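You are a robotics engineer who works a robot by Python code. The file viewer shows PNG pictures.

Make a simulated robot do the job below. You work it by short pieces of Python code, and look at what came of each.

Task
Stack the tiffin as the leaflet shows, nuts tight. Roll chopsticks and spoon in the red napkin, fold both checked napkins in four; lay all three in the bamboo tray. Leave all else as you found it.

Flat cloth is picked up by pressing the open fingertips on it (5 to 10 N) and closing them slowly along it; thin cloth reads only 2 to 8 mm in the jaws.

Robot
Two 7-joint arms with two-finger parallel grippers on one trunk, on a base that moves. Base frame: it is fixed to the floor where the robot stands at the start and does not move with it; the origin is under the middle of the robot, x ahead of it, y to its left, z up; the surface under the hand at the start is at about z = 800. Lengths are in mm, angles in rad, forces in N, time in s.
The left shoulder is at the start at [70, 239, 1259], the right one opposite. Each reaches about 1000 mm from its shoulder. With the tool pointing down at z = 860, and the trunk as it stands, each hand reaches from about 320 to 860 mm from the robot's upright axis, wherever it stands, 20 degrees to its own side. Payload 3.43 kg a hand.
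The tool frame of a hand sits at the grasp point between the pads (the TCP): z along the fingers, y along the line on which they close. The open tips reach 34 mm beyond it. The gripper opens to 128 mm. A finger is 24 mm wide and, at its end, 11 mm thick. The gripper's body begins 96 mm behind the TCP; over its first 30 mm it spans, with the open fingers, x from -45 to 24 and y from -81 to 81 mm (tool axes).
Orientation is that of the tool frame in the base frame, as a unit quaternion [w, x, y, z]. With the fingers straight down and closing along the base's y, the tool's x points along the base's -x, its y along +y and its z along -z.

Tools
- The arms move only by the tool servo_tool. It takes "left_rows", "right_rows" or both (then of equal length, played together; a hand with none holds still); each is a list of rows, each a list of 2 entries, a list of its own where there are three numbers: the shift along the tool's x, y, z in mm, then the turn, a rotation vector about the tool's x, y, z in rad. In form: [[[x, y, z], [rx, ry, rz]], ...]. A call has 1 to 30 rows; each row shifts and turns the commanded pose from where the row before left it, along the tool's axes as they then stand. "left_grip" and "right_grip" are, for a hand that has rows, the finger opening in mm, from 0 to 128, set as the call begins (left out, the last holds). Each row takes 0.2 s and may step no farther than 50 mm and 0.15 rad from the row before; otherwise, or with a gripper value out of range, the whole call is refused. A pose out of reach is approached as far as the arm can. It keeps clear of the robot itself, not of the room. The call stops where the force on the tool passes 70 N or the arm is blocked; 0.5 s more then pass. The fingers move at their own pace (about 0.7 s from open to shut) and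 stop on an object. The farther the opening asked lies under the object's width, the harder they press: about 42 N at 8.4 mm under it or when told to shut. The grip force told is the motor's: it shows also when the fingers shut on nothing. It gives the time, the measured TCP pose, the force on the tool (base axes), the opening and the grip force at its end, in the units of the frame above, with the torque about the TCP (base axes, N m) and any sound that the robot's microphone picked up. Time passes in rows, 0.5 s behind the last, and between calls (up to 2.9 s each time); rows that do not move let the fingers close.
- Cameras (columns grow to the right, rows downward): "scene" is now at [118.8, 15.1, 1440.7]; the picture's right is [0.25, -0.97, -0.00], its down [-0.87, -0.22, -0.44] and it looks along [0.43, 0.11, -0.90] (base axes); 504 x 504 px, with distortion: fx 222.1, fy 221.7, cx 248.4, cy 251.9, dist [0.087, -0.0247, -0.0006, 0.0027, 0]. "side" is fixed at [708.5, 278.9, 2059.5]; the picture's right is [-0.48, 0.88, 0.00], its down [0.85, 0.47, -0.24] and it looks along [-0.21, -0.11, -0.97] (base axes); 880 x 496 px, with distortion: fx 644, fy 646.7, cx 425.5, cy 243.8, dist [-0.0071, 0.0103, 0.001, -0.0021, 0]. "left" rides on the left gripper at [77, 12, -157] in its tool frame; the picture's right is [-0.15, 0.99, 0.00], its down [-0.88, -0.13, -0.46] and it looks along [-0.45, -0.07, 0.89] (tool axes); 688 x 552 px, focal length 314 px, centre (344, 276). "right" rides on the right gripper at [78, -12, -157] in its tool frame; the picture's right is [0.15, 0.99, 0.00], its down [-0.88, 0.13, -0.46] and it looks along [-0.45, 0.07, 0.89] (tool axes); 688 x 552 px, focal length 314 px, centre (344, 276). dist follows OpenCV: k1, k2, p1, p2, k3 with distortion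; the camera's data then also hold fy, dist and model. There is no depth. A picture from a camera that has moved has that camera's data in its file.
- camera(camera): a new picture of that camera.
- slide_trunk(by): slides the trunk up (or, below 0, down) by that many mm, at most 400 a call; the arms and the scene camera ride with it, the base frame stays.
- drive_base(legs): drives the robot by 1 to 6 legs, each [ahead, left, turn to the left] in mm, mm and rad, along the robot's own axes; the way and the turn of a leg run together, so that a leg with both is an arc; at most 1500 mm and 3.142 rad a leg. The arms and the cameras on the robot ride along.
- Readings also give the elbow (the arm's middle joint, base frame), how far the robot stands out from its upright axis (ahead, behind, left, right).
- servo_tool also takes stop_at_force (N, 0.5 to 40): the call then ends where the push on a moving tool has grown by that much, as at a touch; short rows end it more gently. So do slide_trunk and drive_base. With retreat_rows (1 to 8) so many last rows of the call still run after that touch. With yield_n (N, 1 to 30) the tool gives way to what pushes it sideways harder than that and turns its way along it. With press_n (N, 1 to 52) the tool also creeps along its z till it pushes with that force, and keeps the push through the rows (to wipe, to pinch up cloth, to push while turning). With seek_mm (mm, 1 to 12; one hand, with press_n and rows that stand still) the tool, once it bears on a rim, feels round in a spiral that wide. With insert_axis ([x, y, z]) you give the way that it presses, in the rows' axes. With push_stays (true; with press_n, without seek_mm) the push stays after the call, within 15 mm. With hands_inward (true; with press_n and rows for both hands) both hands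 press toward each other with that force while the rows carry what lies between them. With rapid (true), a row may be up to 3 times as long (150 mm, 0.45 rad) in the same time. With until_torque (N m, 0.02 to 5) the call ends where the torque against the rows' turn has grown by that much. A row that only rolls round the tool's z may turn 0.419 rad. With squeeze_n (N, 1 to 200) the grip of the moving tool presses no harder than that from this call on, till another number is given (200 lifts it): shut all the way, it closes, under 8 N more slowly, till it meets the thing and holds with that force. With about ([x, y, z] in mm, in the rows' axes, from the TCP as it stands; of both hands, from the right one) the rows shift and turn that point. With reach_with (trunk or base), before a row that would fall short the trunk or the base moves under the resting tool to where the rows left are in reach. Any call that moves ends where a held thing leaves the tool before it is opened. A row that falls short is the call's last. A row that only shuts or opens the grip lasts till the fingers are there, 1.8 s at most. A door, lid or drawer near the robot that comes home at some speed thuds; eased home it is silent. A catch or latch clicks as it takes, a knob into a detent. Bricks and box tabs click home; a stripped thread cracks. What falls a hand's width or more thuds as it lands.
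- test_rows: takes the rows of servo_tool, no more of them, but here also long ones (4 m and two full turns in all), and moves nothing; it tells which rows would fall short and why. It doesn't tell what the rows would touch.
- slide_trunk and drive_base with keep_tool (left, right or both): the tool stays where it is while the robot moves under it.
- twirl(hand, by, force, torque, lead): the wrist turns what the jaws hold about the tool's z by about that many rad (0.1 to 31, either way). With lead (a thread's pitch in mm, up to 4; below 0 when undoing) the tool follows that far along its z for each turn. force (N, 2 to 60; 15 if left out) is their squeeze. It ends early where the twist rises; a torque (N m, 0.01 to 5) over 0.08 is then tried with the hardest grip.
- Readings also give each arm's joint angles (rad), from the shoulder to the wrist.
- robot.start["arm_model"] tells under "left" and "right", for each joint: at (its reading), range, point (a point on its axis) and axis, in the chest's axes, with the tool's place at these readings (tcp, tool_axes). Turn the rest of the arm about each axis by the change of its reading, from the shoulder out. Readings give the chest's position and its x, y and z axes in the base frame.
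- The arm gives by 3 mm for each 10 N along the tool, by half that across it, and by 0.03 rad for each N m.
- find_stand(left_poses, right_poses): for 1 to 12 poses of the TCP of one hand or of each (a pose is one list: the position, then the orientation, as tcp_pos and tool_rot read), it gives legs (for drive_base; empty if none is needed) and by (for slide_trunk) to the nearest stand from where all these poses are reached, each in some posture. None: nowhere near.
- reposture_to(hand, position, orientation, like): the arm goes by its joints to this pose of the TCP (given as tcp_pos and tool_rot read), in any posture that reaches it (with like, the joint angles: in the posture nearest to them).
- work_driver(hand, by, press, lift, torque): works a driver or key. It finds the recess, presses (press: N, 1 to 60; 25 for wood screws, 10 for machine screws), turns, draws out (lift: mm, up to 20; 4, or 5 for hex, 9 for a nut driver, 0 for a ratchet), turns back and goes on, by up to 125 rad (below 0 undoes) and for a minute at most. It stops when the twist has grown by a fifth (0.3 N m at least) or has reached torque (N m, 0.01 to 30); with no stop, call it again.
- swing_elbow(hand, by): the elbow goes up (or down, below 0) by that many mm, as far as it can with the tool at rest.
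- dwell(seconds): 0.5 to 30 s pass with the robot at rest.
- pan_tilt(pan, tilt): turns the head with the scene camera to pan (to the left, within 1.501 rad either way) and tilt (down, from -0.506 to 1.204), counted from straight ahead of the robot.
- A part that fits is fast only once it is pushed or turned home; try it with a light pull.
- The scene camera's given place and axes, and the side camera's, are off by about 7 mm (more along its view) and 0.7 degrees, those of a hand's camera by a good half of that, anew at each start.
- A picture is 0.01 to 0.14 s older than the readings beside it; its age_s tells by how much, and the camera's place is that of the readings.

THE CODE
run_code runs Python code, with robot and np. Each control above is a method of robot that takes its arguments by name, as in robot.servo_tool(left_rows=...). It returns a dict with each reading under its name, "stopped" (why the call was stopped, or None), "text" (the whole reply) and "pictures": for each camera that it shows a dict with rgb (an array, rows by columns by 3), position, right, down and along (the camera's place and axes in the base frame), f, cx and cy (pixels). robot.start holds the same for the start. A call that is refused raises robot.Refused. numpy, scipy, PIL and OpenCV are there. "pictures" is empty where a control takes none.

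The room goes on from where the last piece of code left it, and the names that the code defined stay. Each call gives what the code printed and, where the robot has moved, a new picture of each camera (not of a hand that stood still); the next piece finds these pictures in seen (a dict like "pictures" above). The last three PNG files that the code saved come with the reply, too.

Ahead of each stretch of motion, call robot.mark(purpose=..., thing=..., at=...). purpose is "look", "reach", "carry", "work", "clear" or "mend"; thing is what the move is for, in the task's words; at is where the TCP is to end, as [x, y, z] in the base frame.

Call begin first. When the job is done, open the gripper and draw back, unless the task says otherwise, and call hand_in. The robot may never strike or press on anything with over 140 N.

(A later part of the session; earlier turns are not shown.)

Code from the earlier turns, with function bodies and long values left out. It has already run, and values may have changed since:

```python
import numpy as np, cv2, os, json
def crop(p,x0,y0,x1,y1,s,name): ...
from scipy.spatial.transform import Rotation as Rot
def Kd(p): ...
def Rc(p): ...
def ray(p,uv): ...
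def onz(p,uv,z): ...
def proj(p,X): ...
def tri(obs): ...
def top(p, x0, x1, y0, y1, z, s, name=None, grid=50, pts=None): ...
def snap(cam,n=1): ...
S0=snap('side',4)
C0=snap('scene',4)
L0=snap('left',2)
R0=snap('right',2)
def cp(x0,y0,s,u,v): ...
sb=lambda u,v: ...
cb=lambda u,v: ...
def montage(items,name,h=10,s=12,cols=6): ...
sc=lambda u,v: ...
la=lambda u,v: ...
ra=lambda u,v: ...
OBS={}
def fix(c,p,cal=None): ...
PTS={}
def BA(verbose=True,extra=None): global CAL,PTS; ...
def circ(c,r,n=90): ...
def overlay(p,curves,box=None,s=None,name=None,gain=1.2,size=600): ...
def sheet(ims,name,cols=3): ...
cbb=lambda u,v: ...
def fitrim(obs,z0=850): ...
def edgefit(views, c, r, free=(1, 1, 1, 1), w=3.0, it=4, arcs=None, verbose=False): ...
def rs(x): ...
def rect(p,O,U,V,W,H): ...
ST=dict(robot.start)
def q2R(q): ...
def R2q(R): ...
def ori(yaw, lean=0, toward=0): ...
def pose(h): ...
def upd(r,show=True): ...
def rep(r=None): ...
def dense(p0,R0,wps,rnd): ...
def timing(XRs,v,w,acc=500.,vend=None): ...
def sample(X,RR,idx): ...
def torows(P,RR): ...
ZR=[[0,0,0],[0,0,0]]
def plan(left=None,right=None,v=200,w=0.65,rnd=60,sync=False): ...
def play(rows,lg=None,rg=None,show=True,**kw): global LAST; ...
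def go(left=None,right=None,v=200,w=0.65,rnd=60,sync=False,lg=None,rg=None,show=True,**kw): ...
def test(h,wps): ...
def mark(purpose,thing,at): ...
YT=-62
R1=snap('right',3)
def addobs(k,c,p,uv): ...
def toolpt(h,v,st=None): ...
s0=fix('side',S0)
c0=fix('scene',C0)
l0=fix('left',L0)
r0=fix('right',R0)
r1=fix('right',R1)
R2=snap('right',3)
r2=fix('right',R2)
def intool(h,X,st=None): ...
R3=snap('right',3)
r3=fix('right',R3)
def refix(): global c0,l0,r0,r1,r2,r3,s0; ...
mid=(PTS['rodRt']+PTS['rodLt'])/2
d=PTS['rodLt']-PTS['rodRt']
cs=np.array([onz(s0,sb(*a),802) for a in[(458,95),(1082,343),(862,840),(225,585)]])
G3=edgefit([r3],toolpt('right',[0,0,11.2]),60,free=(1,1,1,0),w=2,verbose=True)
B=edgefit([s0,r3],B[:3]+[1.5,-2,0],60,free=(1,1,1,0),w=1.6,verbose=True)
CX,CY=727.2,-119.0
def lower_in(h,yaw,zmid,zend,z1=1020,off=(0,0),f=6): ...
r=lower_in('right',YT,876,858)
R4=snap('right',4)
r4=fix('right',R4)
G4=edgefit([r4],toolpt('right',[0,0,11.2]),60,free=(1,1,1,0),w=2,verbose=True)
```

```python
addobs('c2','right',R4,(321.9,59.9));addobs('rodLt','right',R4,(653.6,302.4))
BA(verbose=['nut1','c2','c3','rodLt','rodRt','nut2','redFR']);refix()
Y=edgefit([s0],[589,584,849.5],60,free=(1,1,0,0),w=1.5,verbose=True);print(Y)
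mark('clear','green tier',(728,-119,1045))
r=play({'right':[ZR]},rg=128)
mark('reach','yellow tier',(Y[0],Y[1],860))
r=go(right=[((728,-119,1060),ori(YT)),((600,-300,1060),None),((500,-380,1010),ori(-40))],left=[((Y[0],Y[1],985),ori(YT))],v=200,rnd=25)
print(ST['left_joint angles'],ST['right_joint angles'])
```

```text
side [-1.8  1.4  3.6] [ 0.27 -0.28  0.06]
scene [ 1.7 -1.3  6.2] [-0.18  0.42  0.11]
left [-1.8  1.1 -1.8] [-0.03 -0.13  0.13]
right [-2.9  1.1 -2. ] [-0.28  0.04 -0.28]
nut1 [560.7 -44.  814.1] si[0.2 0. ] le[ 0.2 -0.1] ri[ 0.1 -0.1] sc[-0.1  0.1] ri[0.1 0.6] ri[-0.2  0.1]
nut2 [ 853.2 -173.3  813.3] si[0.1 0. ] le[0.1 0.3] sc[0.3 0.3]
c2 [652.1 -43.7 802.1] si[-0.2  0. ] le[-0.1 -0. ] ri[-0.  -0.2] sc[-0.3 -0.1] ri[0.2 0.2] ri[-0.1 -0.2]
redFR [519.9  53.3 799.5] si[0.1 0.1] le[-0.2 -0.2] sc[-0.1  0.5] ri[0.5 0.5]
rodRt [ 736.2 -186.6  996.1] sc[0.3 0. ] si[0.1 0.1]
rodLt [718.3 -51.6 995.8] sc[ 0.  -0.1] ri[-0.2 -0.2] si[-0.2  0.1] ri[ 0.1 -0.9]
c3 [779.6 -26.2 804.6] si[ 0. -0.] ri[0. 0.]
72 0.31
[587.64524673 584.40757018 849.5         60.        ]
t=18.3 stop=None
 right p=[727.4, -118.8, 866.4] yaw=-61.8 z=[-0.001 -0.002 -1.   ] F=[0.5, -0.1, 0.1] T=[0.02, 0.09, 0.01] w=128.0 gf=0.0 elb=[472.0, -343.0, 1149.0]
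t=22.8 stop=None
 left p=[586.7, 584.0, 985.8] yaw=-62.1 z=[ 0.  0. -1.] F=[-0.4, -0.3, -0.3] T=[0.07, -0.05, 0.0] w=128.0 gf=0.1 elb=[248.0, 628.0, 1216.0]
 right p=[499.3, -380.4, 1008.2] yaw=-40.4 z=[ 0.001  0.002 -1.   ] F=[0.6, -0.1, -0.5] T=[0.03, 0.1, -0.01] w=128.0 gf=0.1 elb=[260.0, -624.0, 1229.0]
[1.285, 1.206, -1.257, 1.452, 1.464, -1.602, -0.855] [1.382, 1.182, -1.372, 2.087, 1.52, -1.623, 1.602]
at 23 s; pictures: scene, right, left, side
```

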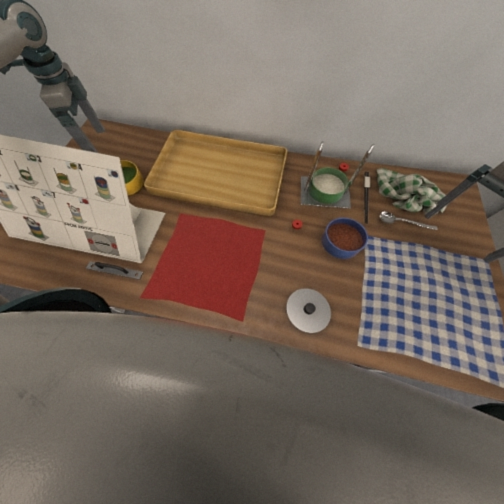

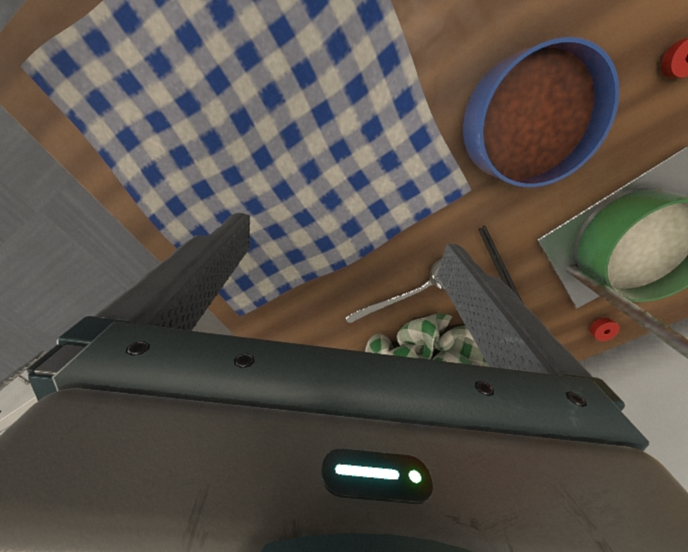

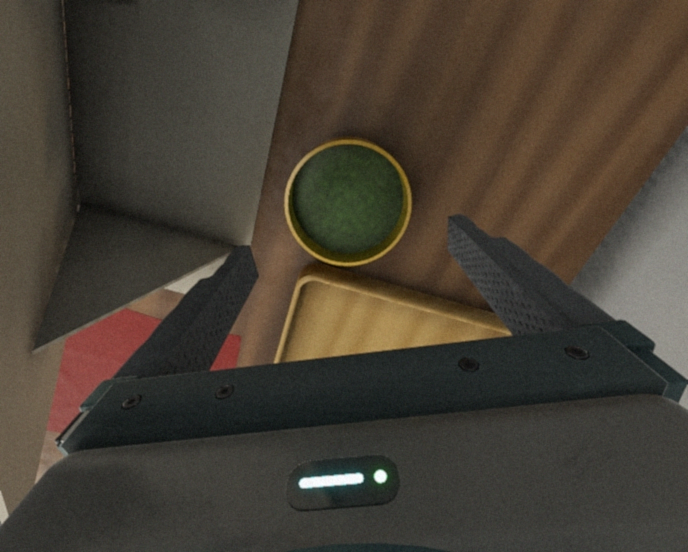

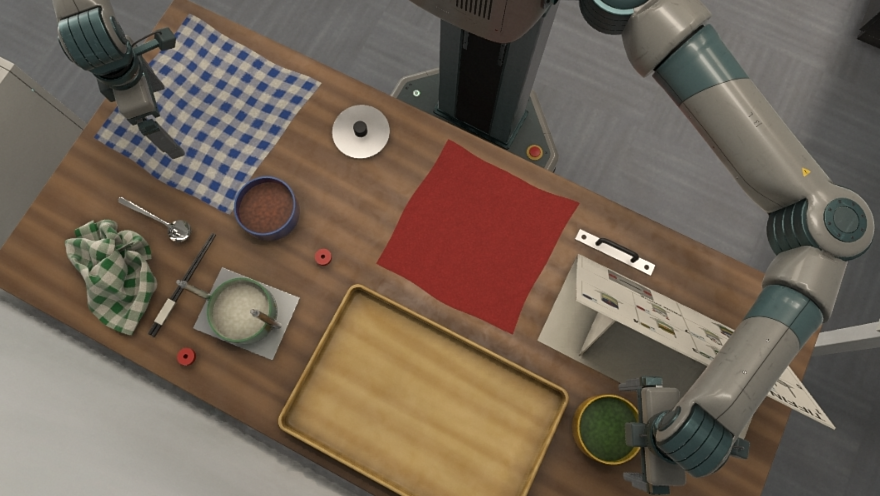

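```python
S4=snap('side',4);C4=snap('scene',4);L4=snap('left',4);R5=snap('right',3);ST5=dict(ST)
s4=fix('side',S4);l4=fix('left',L4);r5=fix('right',R5);c4=fix('scene',C4)
Y=edgefit([l4],Y[:3],60,free=(1,1,1,0),w=2,verbose=True);print(Y)
Yb=edgefit([l4],[Y[0],Y[1],849.5],60,free=(1,1,0,0),w=2,verbose=True);print(Yb)
Gs=edgefit([s4],[728,-119,854],60,free=(1,1,0,0),w=1.5,verbose=True);print(Gs)
sheet([overlay(l4,[circ(Yb[:3],60)],size=600),overlay(s4,[circ([727.5,-119,854.5],60)],size=600),overlay(r5,[circ([727.5,-119,854.5],60),circ([727.5,-119,808],60)],size=600)],'a.png')
mark('reach','yellow tier',(Yb[0],Yb[1],860))
LAST=['left'];r=upd(robot.swing_elbow(hand='left',by=110))
```

```text
120 0.16
[588.16413762 583.02847469 850.3345415   60.        ]
120 0.19
[588.25475511 582.83448628 849.5         60.        ]
77 0.4
[ 728.40596172 -119.95318596  854.           60.        ]
t=25.3 stop=None
 left p=[586.0, 583.9, 986.4] yaw=-62.1 z=[-0.001 -0.002 -1.   ] F=[-0.3, -0.1, 0.3] T=[0.02, -0.04, 0.01] w=128.0 gf=0.0 elb=[262.0, 617.0, 1328.0]
at 25 s; pictures: scene, side, a.png
```

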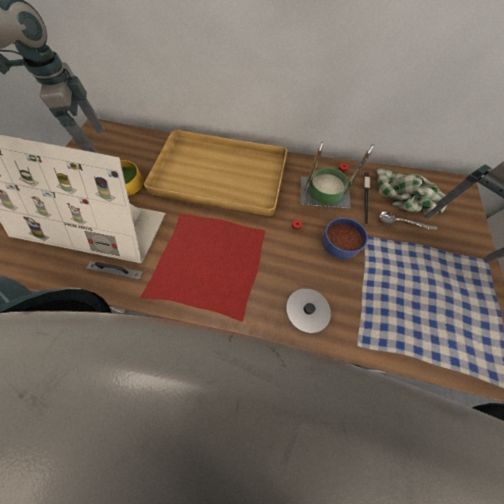

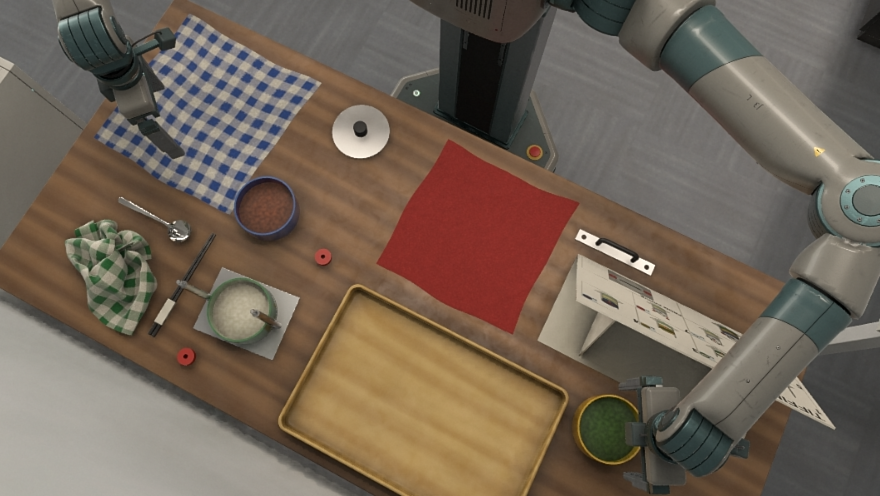

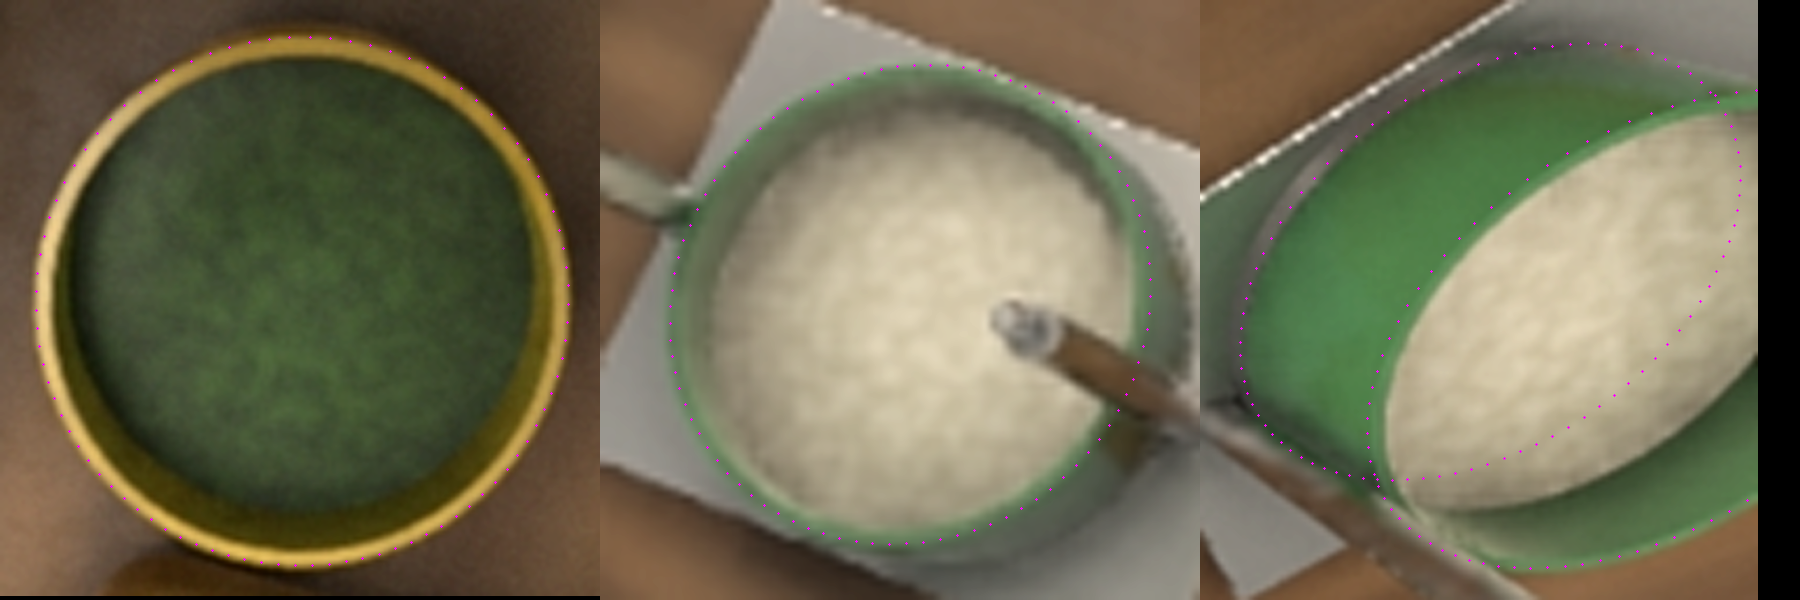

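```python
yx,yy=588.1,583.1
r=go(left=[((yx,yy,940),ori(YT)),((yx,yy,905),ori(YT))],v=120,rnd=15)
def fore_clear():
    p,R=pose('left');W=p-R.apply([0,0,236]);E=np.array(ST['left_elbow'])
    t=np.linspace(0,1,50)[:,None];A=E+(W-E)*t
    T=np.array([458,400,1066])+np.linspace(0,1,60)[:,None]*np.array([-12,421,0])
    return np.linalg.norm(A[:,None]-T[None],axis=2).min()
print(fore_clear())
if not r['stopped'] and fore_clear()>115:
    r=go(left=[((yx,yy,860.5),ori(YT))],v=90)
    print(fore_clear())
    if not r['stopped'] and abs(r['left_ft_force'][2])<5:
        r=play({'left':[ZR]},lg=100,squeeze_n=30)
```

```text
t=26.7 stop=None
 left p=[588.7, 583.4, 905.7] yaw=-62.1 z=[-0.001 -0.002 -1.   ] F=[-0.3, 0.1, 0.7] T=[-0.02, -0.06, 0.01] w=128.0 gf=0.1 elb=[275.0, 617.0, 1275.0]
123.01152107798501
t=28.2 stop=None
 left p=[588.4, 583.2, 860.1] yaw=-61.6 z=[ 0.005  0.001 -1.   ] F=[-0.3, 0.0, 0.1] T=[-0.01, -0.04, 0.01] w=128.0 gf=0.1 elb=[283.0, 612.0, 1251.0]
87.93185266476166
t=29.3 stop=None
 left p=[588.6, 583.0, 859.9] yaw=-61.6 z=[ 0.     0.004 -1.   ] F=[-0.8, 0.1, 1.5] T=[-0.14, -0.16, 0.01] w=119.2 gf=25.6 elb=[284.0, 612.0, 1251.0]
at 29 s; pictures: scene, left, side
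```

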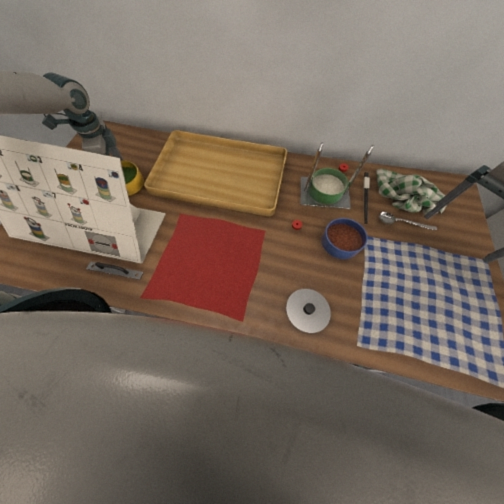

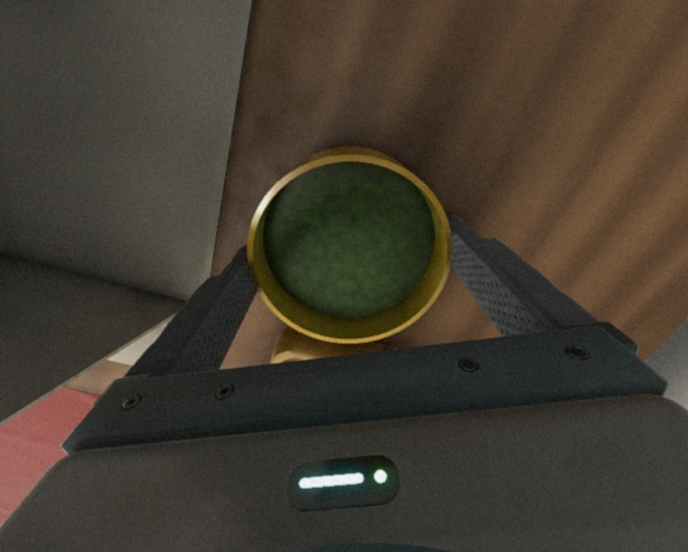

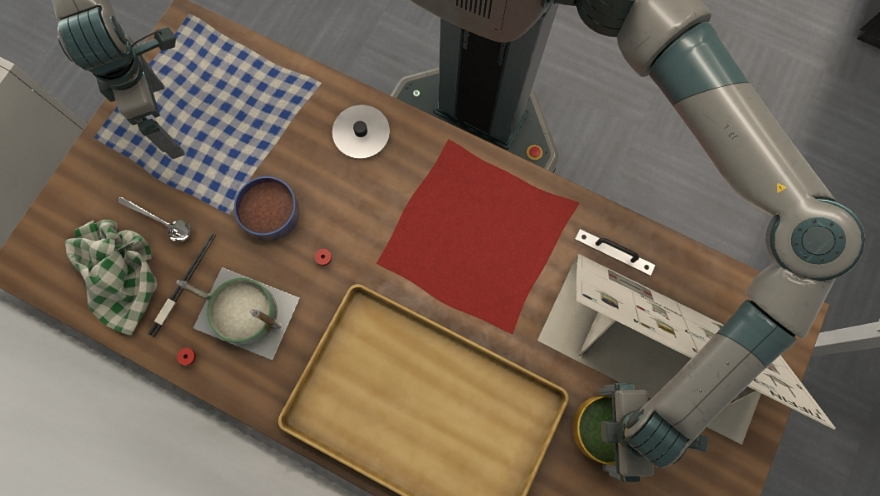

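```python
L5=snap('left',4);ST6=dict(ST);l5=fix('left',L5)
Y5=edgefit([l5],[588.4,583,849.5],60,free=(1,1,1,0),w=2,verbose=True);print(Y5,intool('left',Y5[:3]))
mark('carry','yellow tier',(728,-119,913))
r=go(left=[((590,583,990),None),((640,330,1070),None),((728,-119.3,1070),ori(YT))],v=220,rnd=[70,150])
L6=snap('left',4);ST7=dict(ST);l6=fix('left',L6)
Y6=edgefit([l6],toolpt('left',intool('left',Y5[:3],ST6)),60,free=(1,1,1,0),w=2,verbose=True);print(Y6,intool('left',Y6[:3]))
overlay(l6,[circ(Y6[:3],60),circ(PTS['rodLt'],3,12),circ(PTS['rodLt']-[0,0,25],6,12),circ([728,-119.3,854.5],60),[PTS['c2']],[PTS['c3']],[PTS['nut1']],circ(B[:3],60)],box=(80,0,500,300),s=3.6,name='a.png')
print(ST['left_joint angles'])
```

```text
118 0.14
[589.84679034 583.04557046 849.18822885  60.        ] [-0.59338644  1.09251157 10.7122787 ]
t=35.1 stop=None
 left p=[725.4, -120.3, 1070.0] yaw=-62.1 z=[-0.001 -0.002 -1.   ] F=[-0.2, -0.2, -3.1] T=[0.03, -0.02, 0.0] w=119.2 gf=25.2 elb=[478.0, 119.0, 1321.0]
117 0.11
[ 726.51027047 -120.3575121  1059.35820305   60.        ] [-0.55930985  0.97257655 10.6407292 ]
[1.742, -0.211, -1.848, 0.686, 1.918, -1.501, -0.22]
at 35 s; pictures: scene, left, side, a.png
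```

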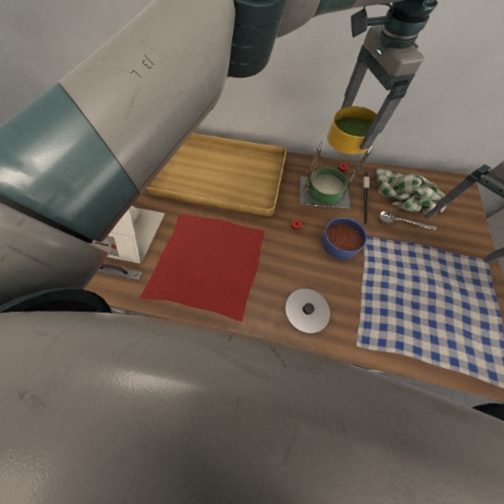

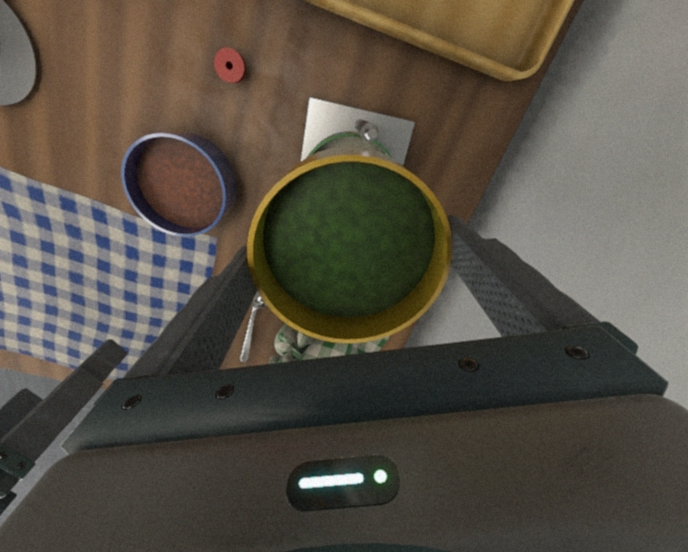

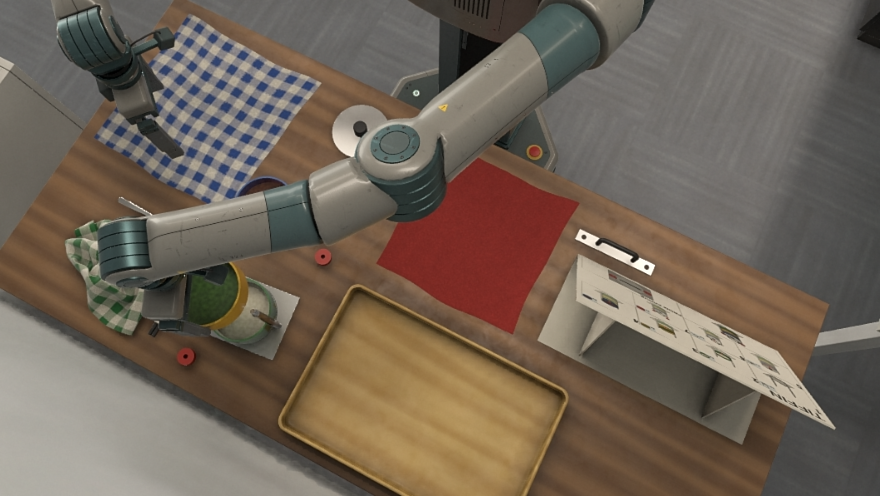

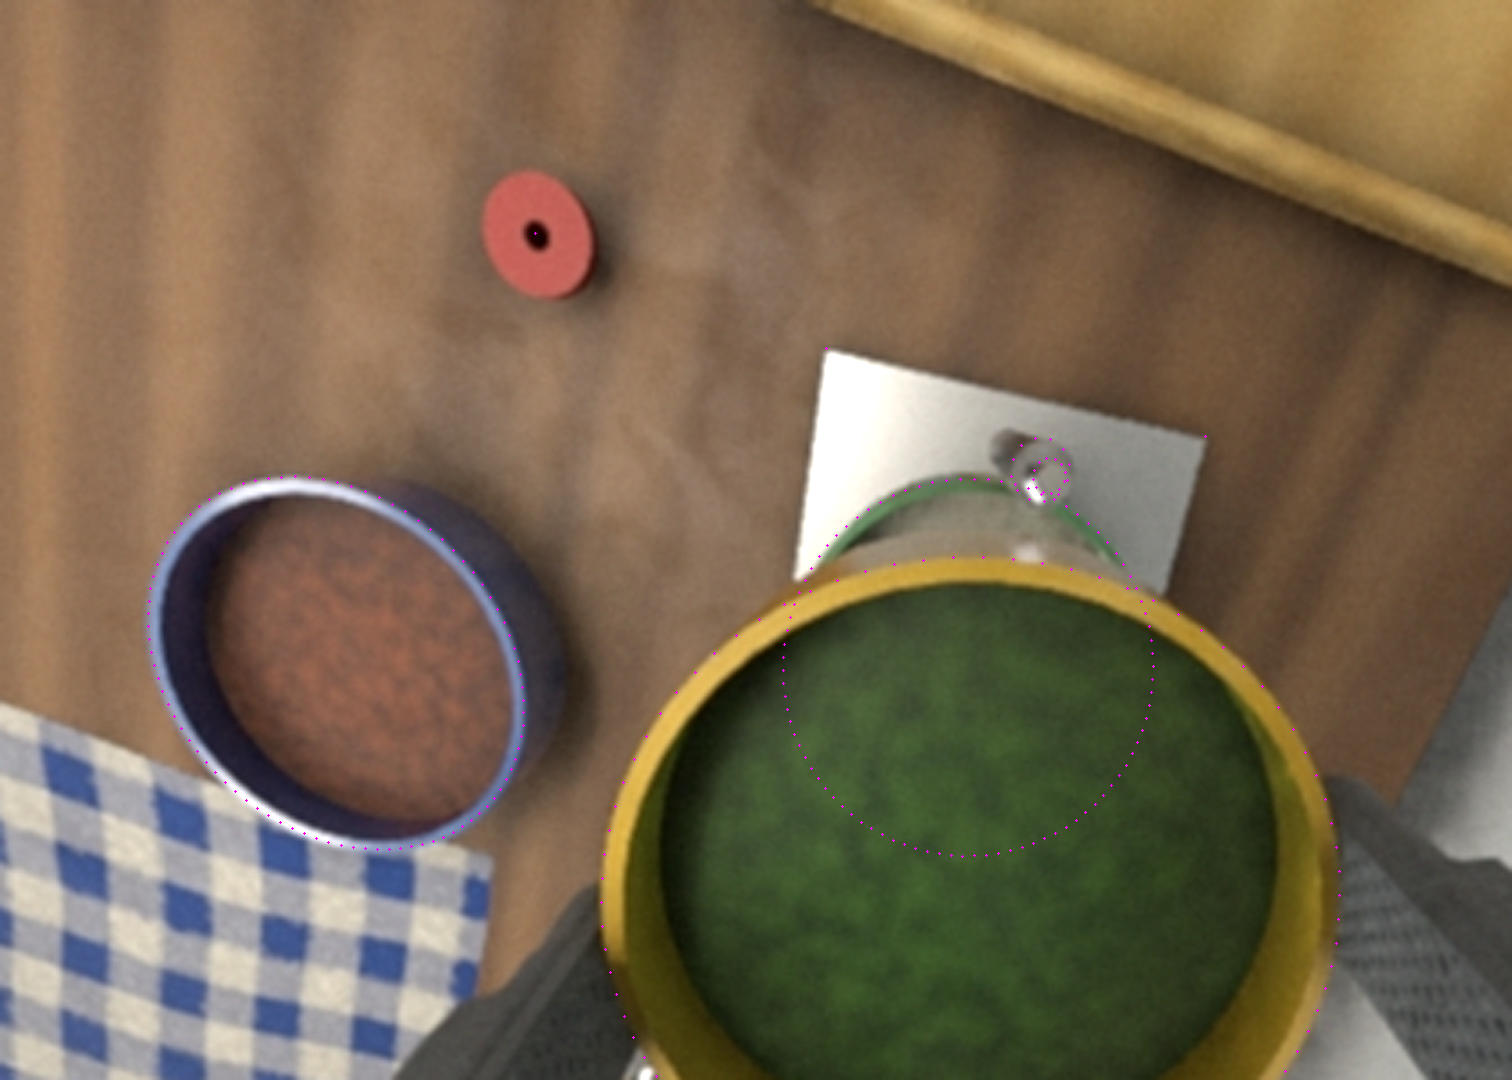

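```python
CX,CY=727.8,-119.5
offY=(-1.1,0.1)
r=lower_in('left',YT,926,904,off=offY)
L7=snap('left',4);ST8=dict(ST);l7=fix('left',L7)
Y7=edgefit([l7],toolpt('left',intool('left',Y5[:3],ST6)),60,free=(1,1,1,0),w=2,verbose=True);print(Y7,intool('left',Y7[:3]))
crop(L7,230,40,500,240,5,'a.png')
```

```text
t=37.6 stop=None
 left p=[727.1, -119.3, 1020.0] yaw=-62.1 z=[-0.001 -0.002 -1.   ] F=[-0.6, -0.1, -2.9] T=[0.01, -0.12, 0.02] w=119.2 gf=25.3 elb=[482.0, 120.0, 1291.0]
t=39.3 stop=None
 left p=[726.9, -119.4, 926.1] yaw=-62.1 z=[ 0.004  0.002 -1.   ] F=[-0.3, 0.4, -2.7] T=[-0.1, -0.02, 0.02] w=119.2 gf=25.4 elb=[478.0, 109.0, 1234.0]
t=41.5 stop=stopped in row 8 (left hand): the force on the tool changed by as much as was asked; the commanded pose now lies on the row's line, as far along as the tool got
 left p=[726.9, -119.4, 911.3] yaw=-62.1 z=[ 0.002  0.003 -1.   ] F=[-0.5, 0.1, 1.8] T=[-0.28, 0.06, 0.01] w=119.2 gf=25.1 elb=[476.0, 105.0, 1222.0]
106 0.15
[ 728.10348454 -119.38231168  900.45696077   60.        ] [-0.56979992  1.0347685  10.84549537]
at 42 s; pictures: scene, left, side, a.png
```

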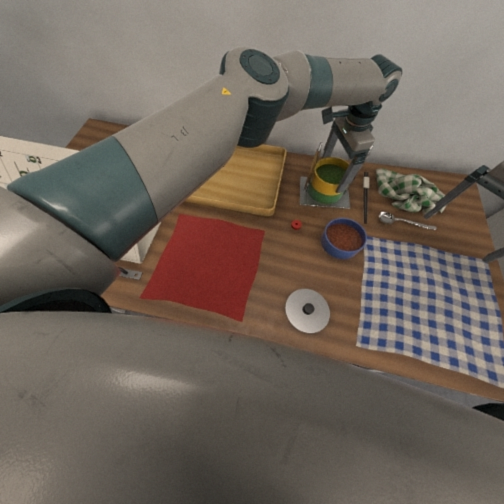

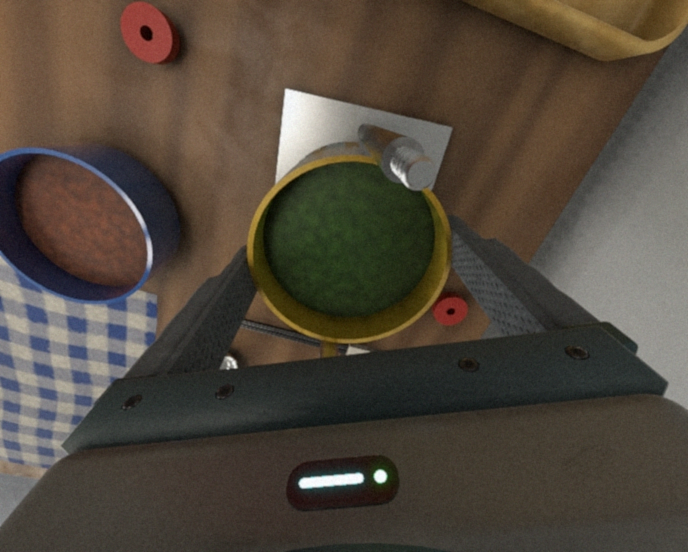

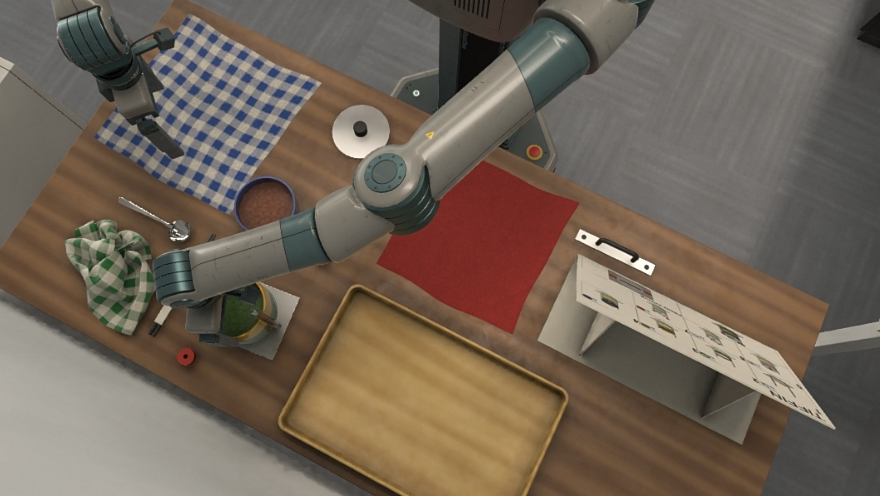

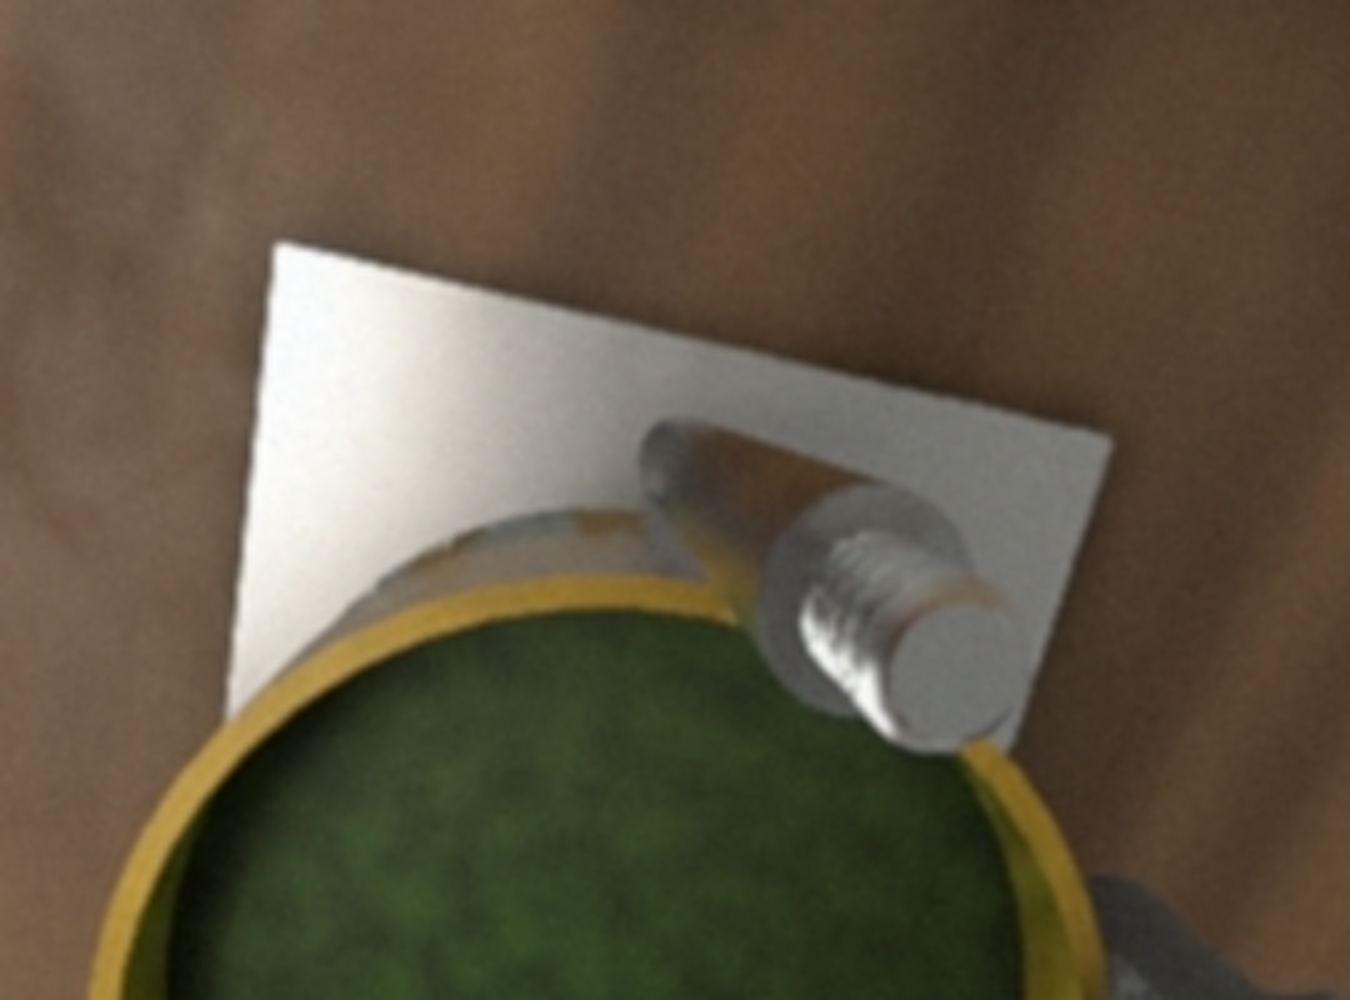

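```python
def merge(a,b,da=0,db=0):
    out={}
    for d,n in((a,da),(b,db)):
        for h in d: out[h]=[ZR]*n+d[h]
    n=max(len(r) for r in out.values())
    for h in out: out[h]=out[h]+[ZR]*(n-len(out[h]))
    return out
addobs('c2','left',L7,cp(230,40,5,276,241));addobs('c3','left',L7,cp(230,40,5,1114,437));addobs('rodLt','left',L7,cp(230,40,5,951,671))
mark('clear','yellow tier',(727,-119,1050))
r=play({'left':[ZR]},lg=128)
mark('reach','blue tier',(B[0],B[1],860))
a=plan(left=[((727,-119.4,1065),ori(YT)),((560,40,1060),None),((320,220,1010),None),((270,460,930),ori(-88))],v=220,rnd=[25,100,100])
b=plan(right=[((515,-260,990),None),((B[0],B[1],915),ori(YT))],v=150,rnd=60)
print(len(a['left']),len(b['right']))
r=play(merge(a,b,0,len(a['left'])-len(b['right'])))
```

```text
t=42.1 stop=None
 left p=[726.4, -119.5, 911.0] yaw=-62.1 z=[ 0.002  0.003 -1.   ] F=[-0.5, 0.1, 0.3] T=[-0.02, -0.08, 0.03] w=128.0 gf=0.0 elb=[476.0, 104.0, 1222.0]
24 10
t=46.7 stop=None
 left p=[378.0, 178.6, 1021.8] yaw=-77.0 z=[-0.002 -0.003 -1.   ] F=[-0.3, -0.2, 0.3] T=[0.04, -0.04, 0.0] w=128.0 gf=0.0 elb=[395.0, 503.0, 1356.0]
 right p=[503.9, -348.8, 1003.6] yaw=-43.2 z=[-0.002  0.007 -1.   ] F=[-0.1, -0.2, 0.4] T=[0.03, -0.03, 0.0] w=128.0 gf=0.1 elb=[285.0, -610.0, 1223.0]
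at 47 s; pictures: scene, right, left, side
```

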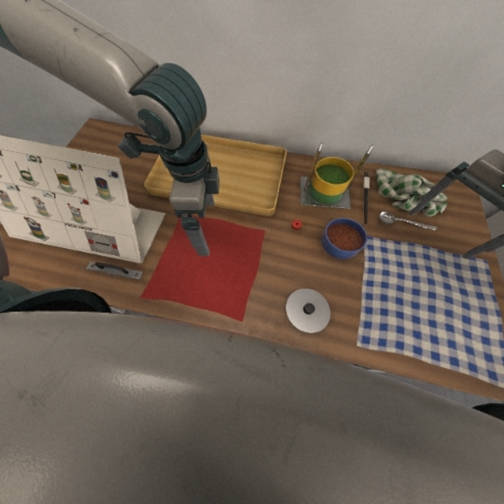

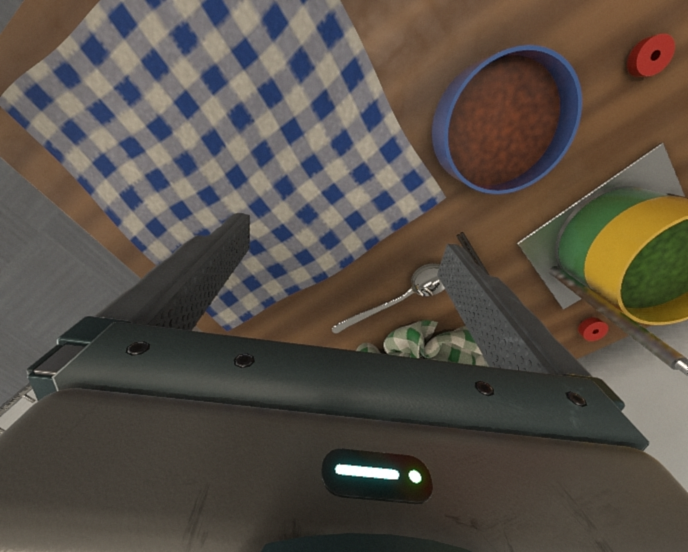

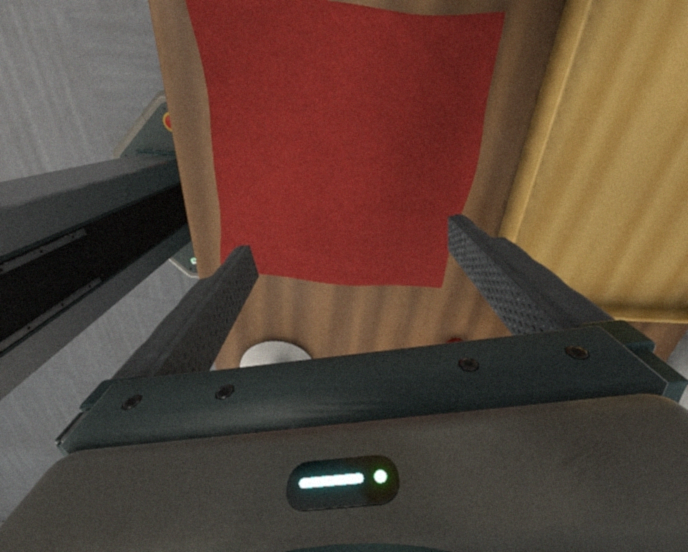

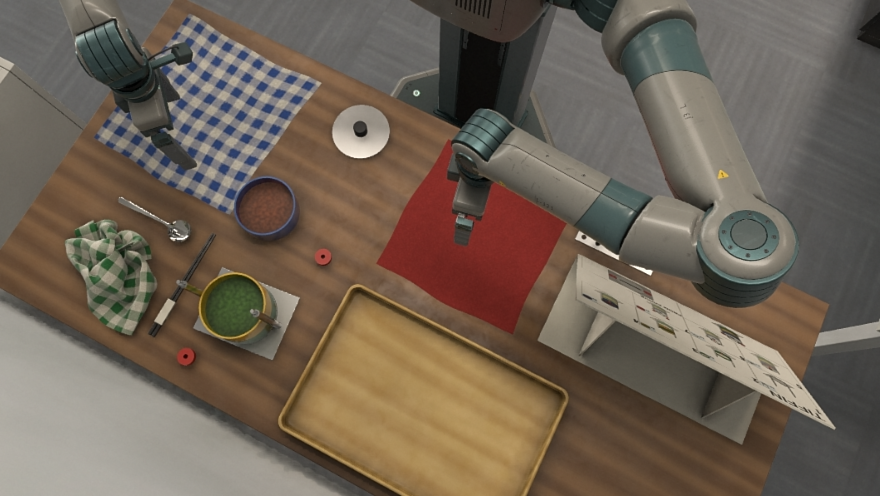

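```python
print(r['text'])
L8=snap('left',3);R6=snap('right',3);ST9=dict(ST)
print(test('left',[((340,210,1010),ori(-78)),((310,260,1000),ori(-80)),((290,360,965),ori(-84)),((270,460,930),ori(-88)),((270,460,850),ori(-88))])['text'])
print(test('right',[((B[0],B[1],915),ori(YT)),((B[0],B[1],860),ori(YT))])['text'])
```

```text
clock: 46.7
left_tcp_pos: [378.0, 178.6, 1021.8]
left_tool_rot: [0.0, 0.623, 0.783, -0.002]
left_ft_force: [-0.3, -0.2, 0.3]
left_ft_torque: [0.04, -0.04, 0.0]
left_grip_width: 128.0
left_grasp_force: 0.0
left_joint angles: [1.895, 0.731, -1.963, 2.517, 1.574, -1.274, 0.394]
left_elbow: [395.0, 503.0, 1356.0]
left hand out of reach, approached as far as the arm can: row 16 (row 16: joint 4 at its end (1 is at the shoulder); short by 29.0 mm and 0.017 rad)
right_tcp_pos: [503.9, -348.8, 1003.6]
right_tool_rot: [-0.002, 0.368, 0.93, 0.003]
right_ft_force: [-0.1, -0.2, 0.4]
right_ft_torque: [0.03, -0.03, 0.0]
right_grip_width: 128.0
right_grasp_force: 0.1
right_joint angles: [1.372, 1.114, -1.372, 2.101, 1.506, -1.627, 1.731]
right_elbow: [285.0, -610.0, 1223.0]
left joints allow a turn about the tool's z of: [3.316, -2.618]
right joints allow a turn about the tool's z of: [1.222, -4.712]
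trunk travel left (down, up): [-741.0, 199.0]
robot x, y, heading: [-1.6, 0.6, 0.0]
stands out: [570.0, 300.0, 580.0, 690.0]
chest position: [4.4, -0.8, 1259.7]
chest axes: [[1.0, 0.0001, -0.0035], [-0.0001, 1.0, 0.0007], [0.0035, -0.0007, 1.0]]
head pan, tilt: [0.248, 1.108]
left hand would fall short: row 1, 2, 3, 4, 5 (row 1: joint 4 at its end (1 is at the shoulder); short by 48.0 mm and 0.017 rad; another posture of the arm reaches the last pose; with reach_with the robot looks for a place from which the rows are in reach)
every row is in reach
at 47 s; pictures: scene, side
```

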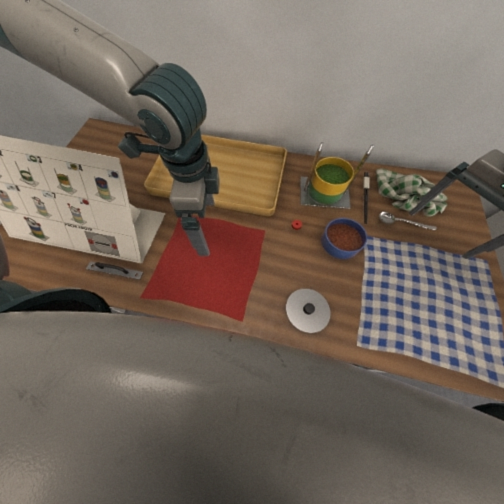

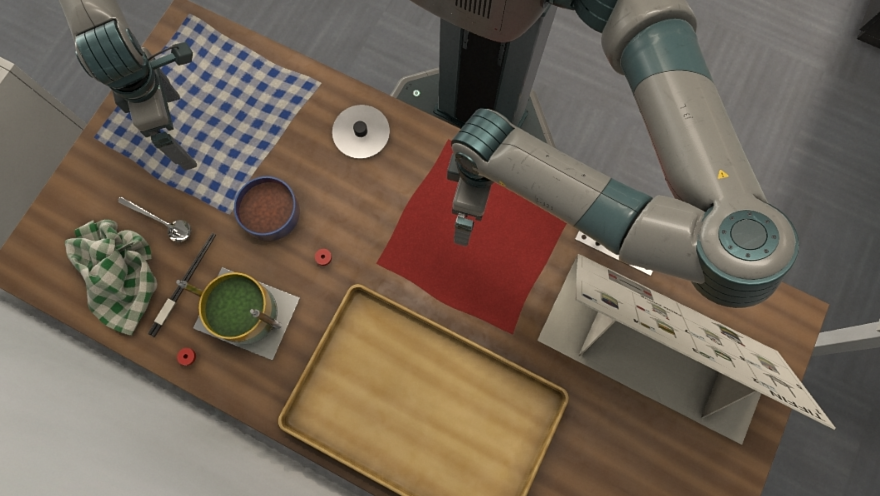

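```python
def check(rows):
    n=len(next(iter(rows.values())))
    if n>30:
        # thin out the rows for the test
        k=int(np.ceil(n/30));out={}
        for h,rs in rows.items():
            p=np.zeros(3);R=Rot.identity();P=[p];RR=[R]
            for i,(d,w) in enumerate(rs):
                p=p+R.apply(d);R=R*Rot.from_rotvec(w)
                if (i+1)%k==0 or i==n-1:P.append(p);RR.append(R)
            out[h]=torows(np.array(P),Rot.concatenate(RR))
        rows=out
    t=robot.test_rows(**{h+'_rows':r for h,r in rows.items()})['text']
    ok=t.strip().startswith('every row is in reach')
    if not ok: print('TEST:',t)
    return ok
_play=play
def play(rows,lg=None,rg=None,show=True,force=False,**kw):
    if not force and any(r!=ZR for rs in rows.values() for r in rs) and not check(rows):
        return {'stopped':'not in reach (not run)','text':''}
    r=_play(rows,lg,rg,show,**kw)
    for l in r['text'].split('\n'):
        if ': ' not in l[:32] or 'reach' in l or 'sound' in l or 'heard' in l: print('   >>',l)
    return r
mark('reach','blue tier',(B[0],B[1],860))
LAST=['left','right'];r=upd(robot.slide_trunk(by=100,keep_tool='both'));print(ST['chest position'])
a=plan(left=[((330,270,960),None),((270,460,905),ori(-88))],v=180,rnd=100)
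b=plan(right=[((520,-250,975),None),((B[0],B[1],915),ori(YT))],v=150,rnd=60)
r=play(merge(a,b),lg=40)
```

```text
t=48.9 stop=None
 left p=[378.0, 178.6, 1021.1] yaw=-77.0 z=[-0.003 -0.    -1.   ] F=[-0.1, 0.2, 0.1] T=[-0.06, 0.0, -0.02] w=128.0 gf=0.1 elb=[417.0, 492.0, 1381.0]
 right p=[503.6, -348.6, 1003.2] yaw=-43.2 z=[-0.002  0.007 -1.   ] F=[0.0, 0.2, 0.2] T=[-0.04, 0.0, 0.0] w=128.0 gf=0.0 elb=[283.0, -605.0, 1285.0]
[4.7, -0.8, 1359.8]
TEST: left hand would fall short: row 4 (row 4: joint 4 at its end (1 is at the shoulder); short by 12.0 mm and 0.0 rad; another posture of the arm reaches the last pose; with reach_with the robot looks for a place from which the rows are in reach)
at 49 s; pictures: scene, side
```

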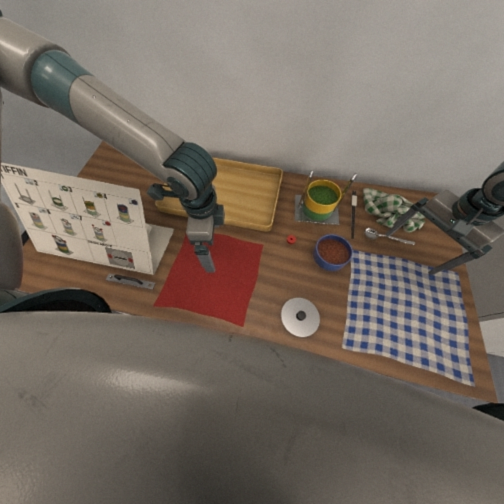

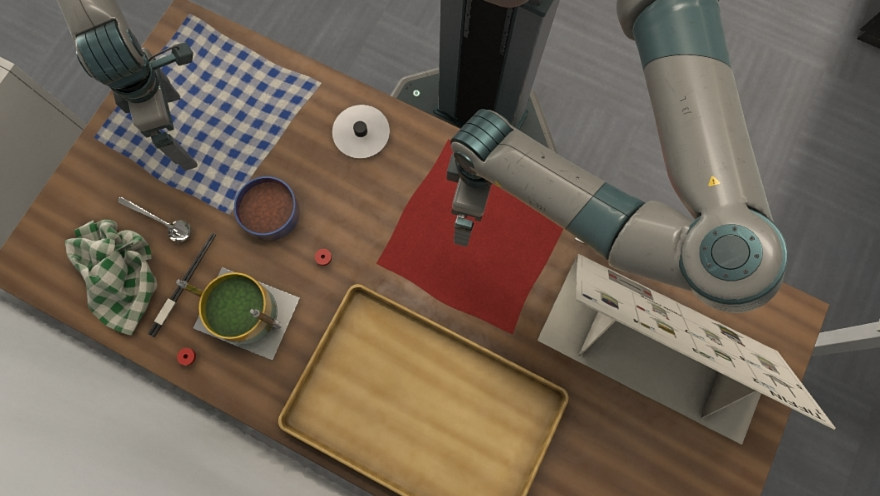

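```python
a=plan(left=[((350,270,935),None),((270,460,900),ori(-88))],v=180,rnd=100)
b=plan(right=[((520,-250,975),None),((B[0],B[1],915),ori(YT))],v=150,rnd=60)
r=play(merge(a,b),lg=40)
R7=snap('right',3);L9=snap('left',4);ST10=dict(ST);r7=fix('right',R7);l9=fix('left',L9)
B7=edgefit([r7],B[:3],60,free=(1,1,1,0),w=2,verbose=True);print(B7)
overlay(r7,[circ(B7[:3],60)],name='a.png')
```

```text
t=52.7 stop=None
 left p=[268.5, 459.8, 900.8] yaw=-88.1 z=[-0.007  0.001 -1.   ] F=[-0.3, -0.1, 0.0] T=[0.02, -0.04, 0.02] w=40.0 gf=0.2 elb=[90.0, 668.0, 1336.0]
 right p=[532.5, -188.2, 914.7] yaw=-62.3 z=[ 0.001 -0.005 -1.   ] F=[0.1, 0.0, -0.1] T=[0.0, 0.0, 0.01] w=128.0 gf=0.2 elb=[383.0, -489.0, 1203.0]
   >> left joints allow a turn about the tool's z of: [2.443, -3.491]
   >> right joints allow a turn about the tool's z of: [1.047, -5.411]
120 0.12
[ 532.06010955 -187.75045314  849.57092768   60.        ]
at 53 s; pictures: scene, right, left, side, a.png
```

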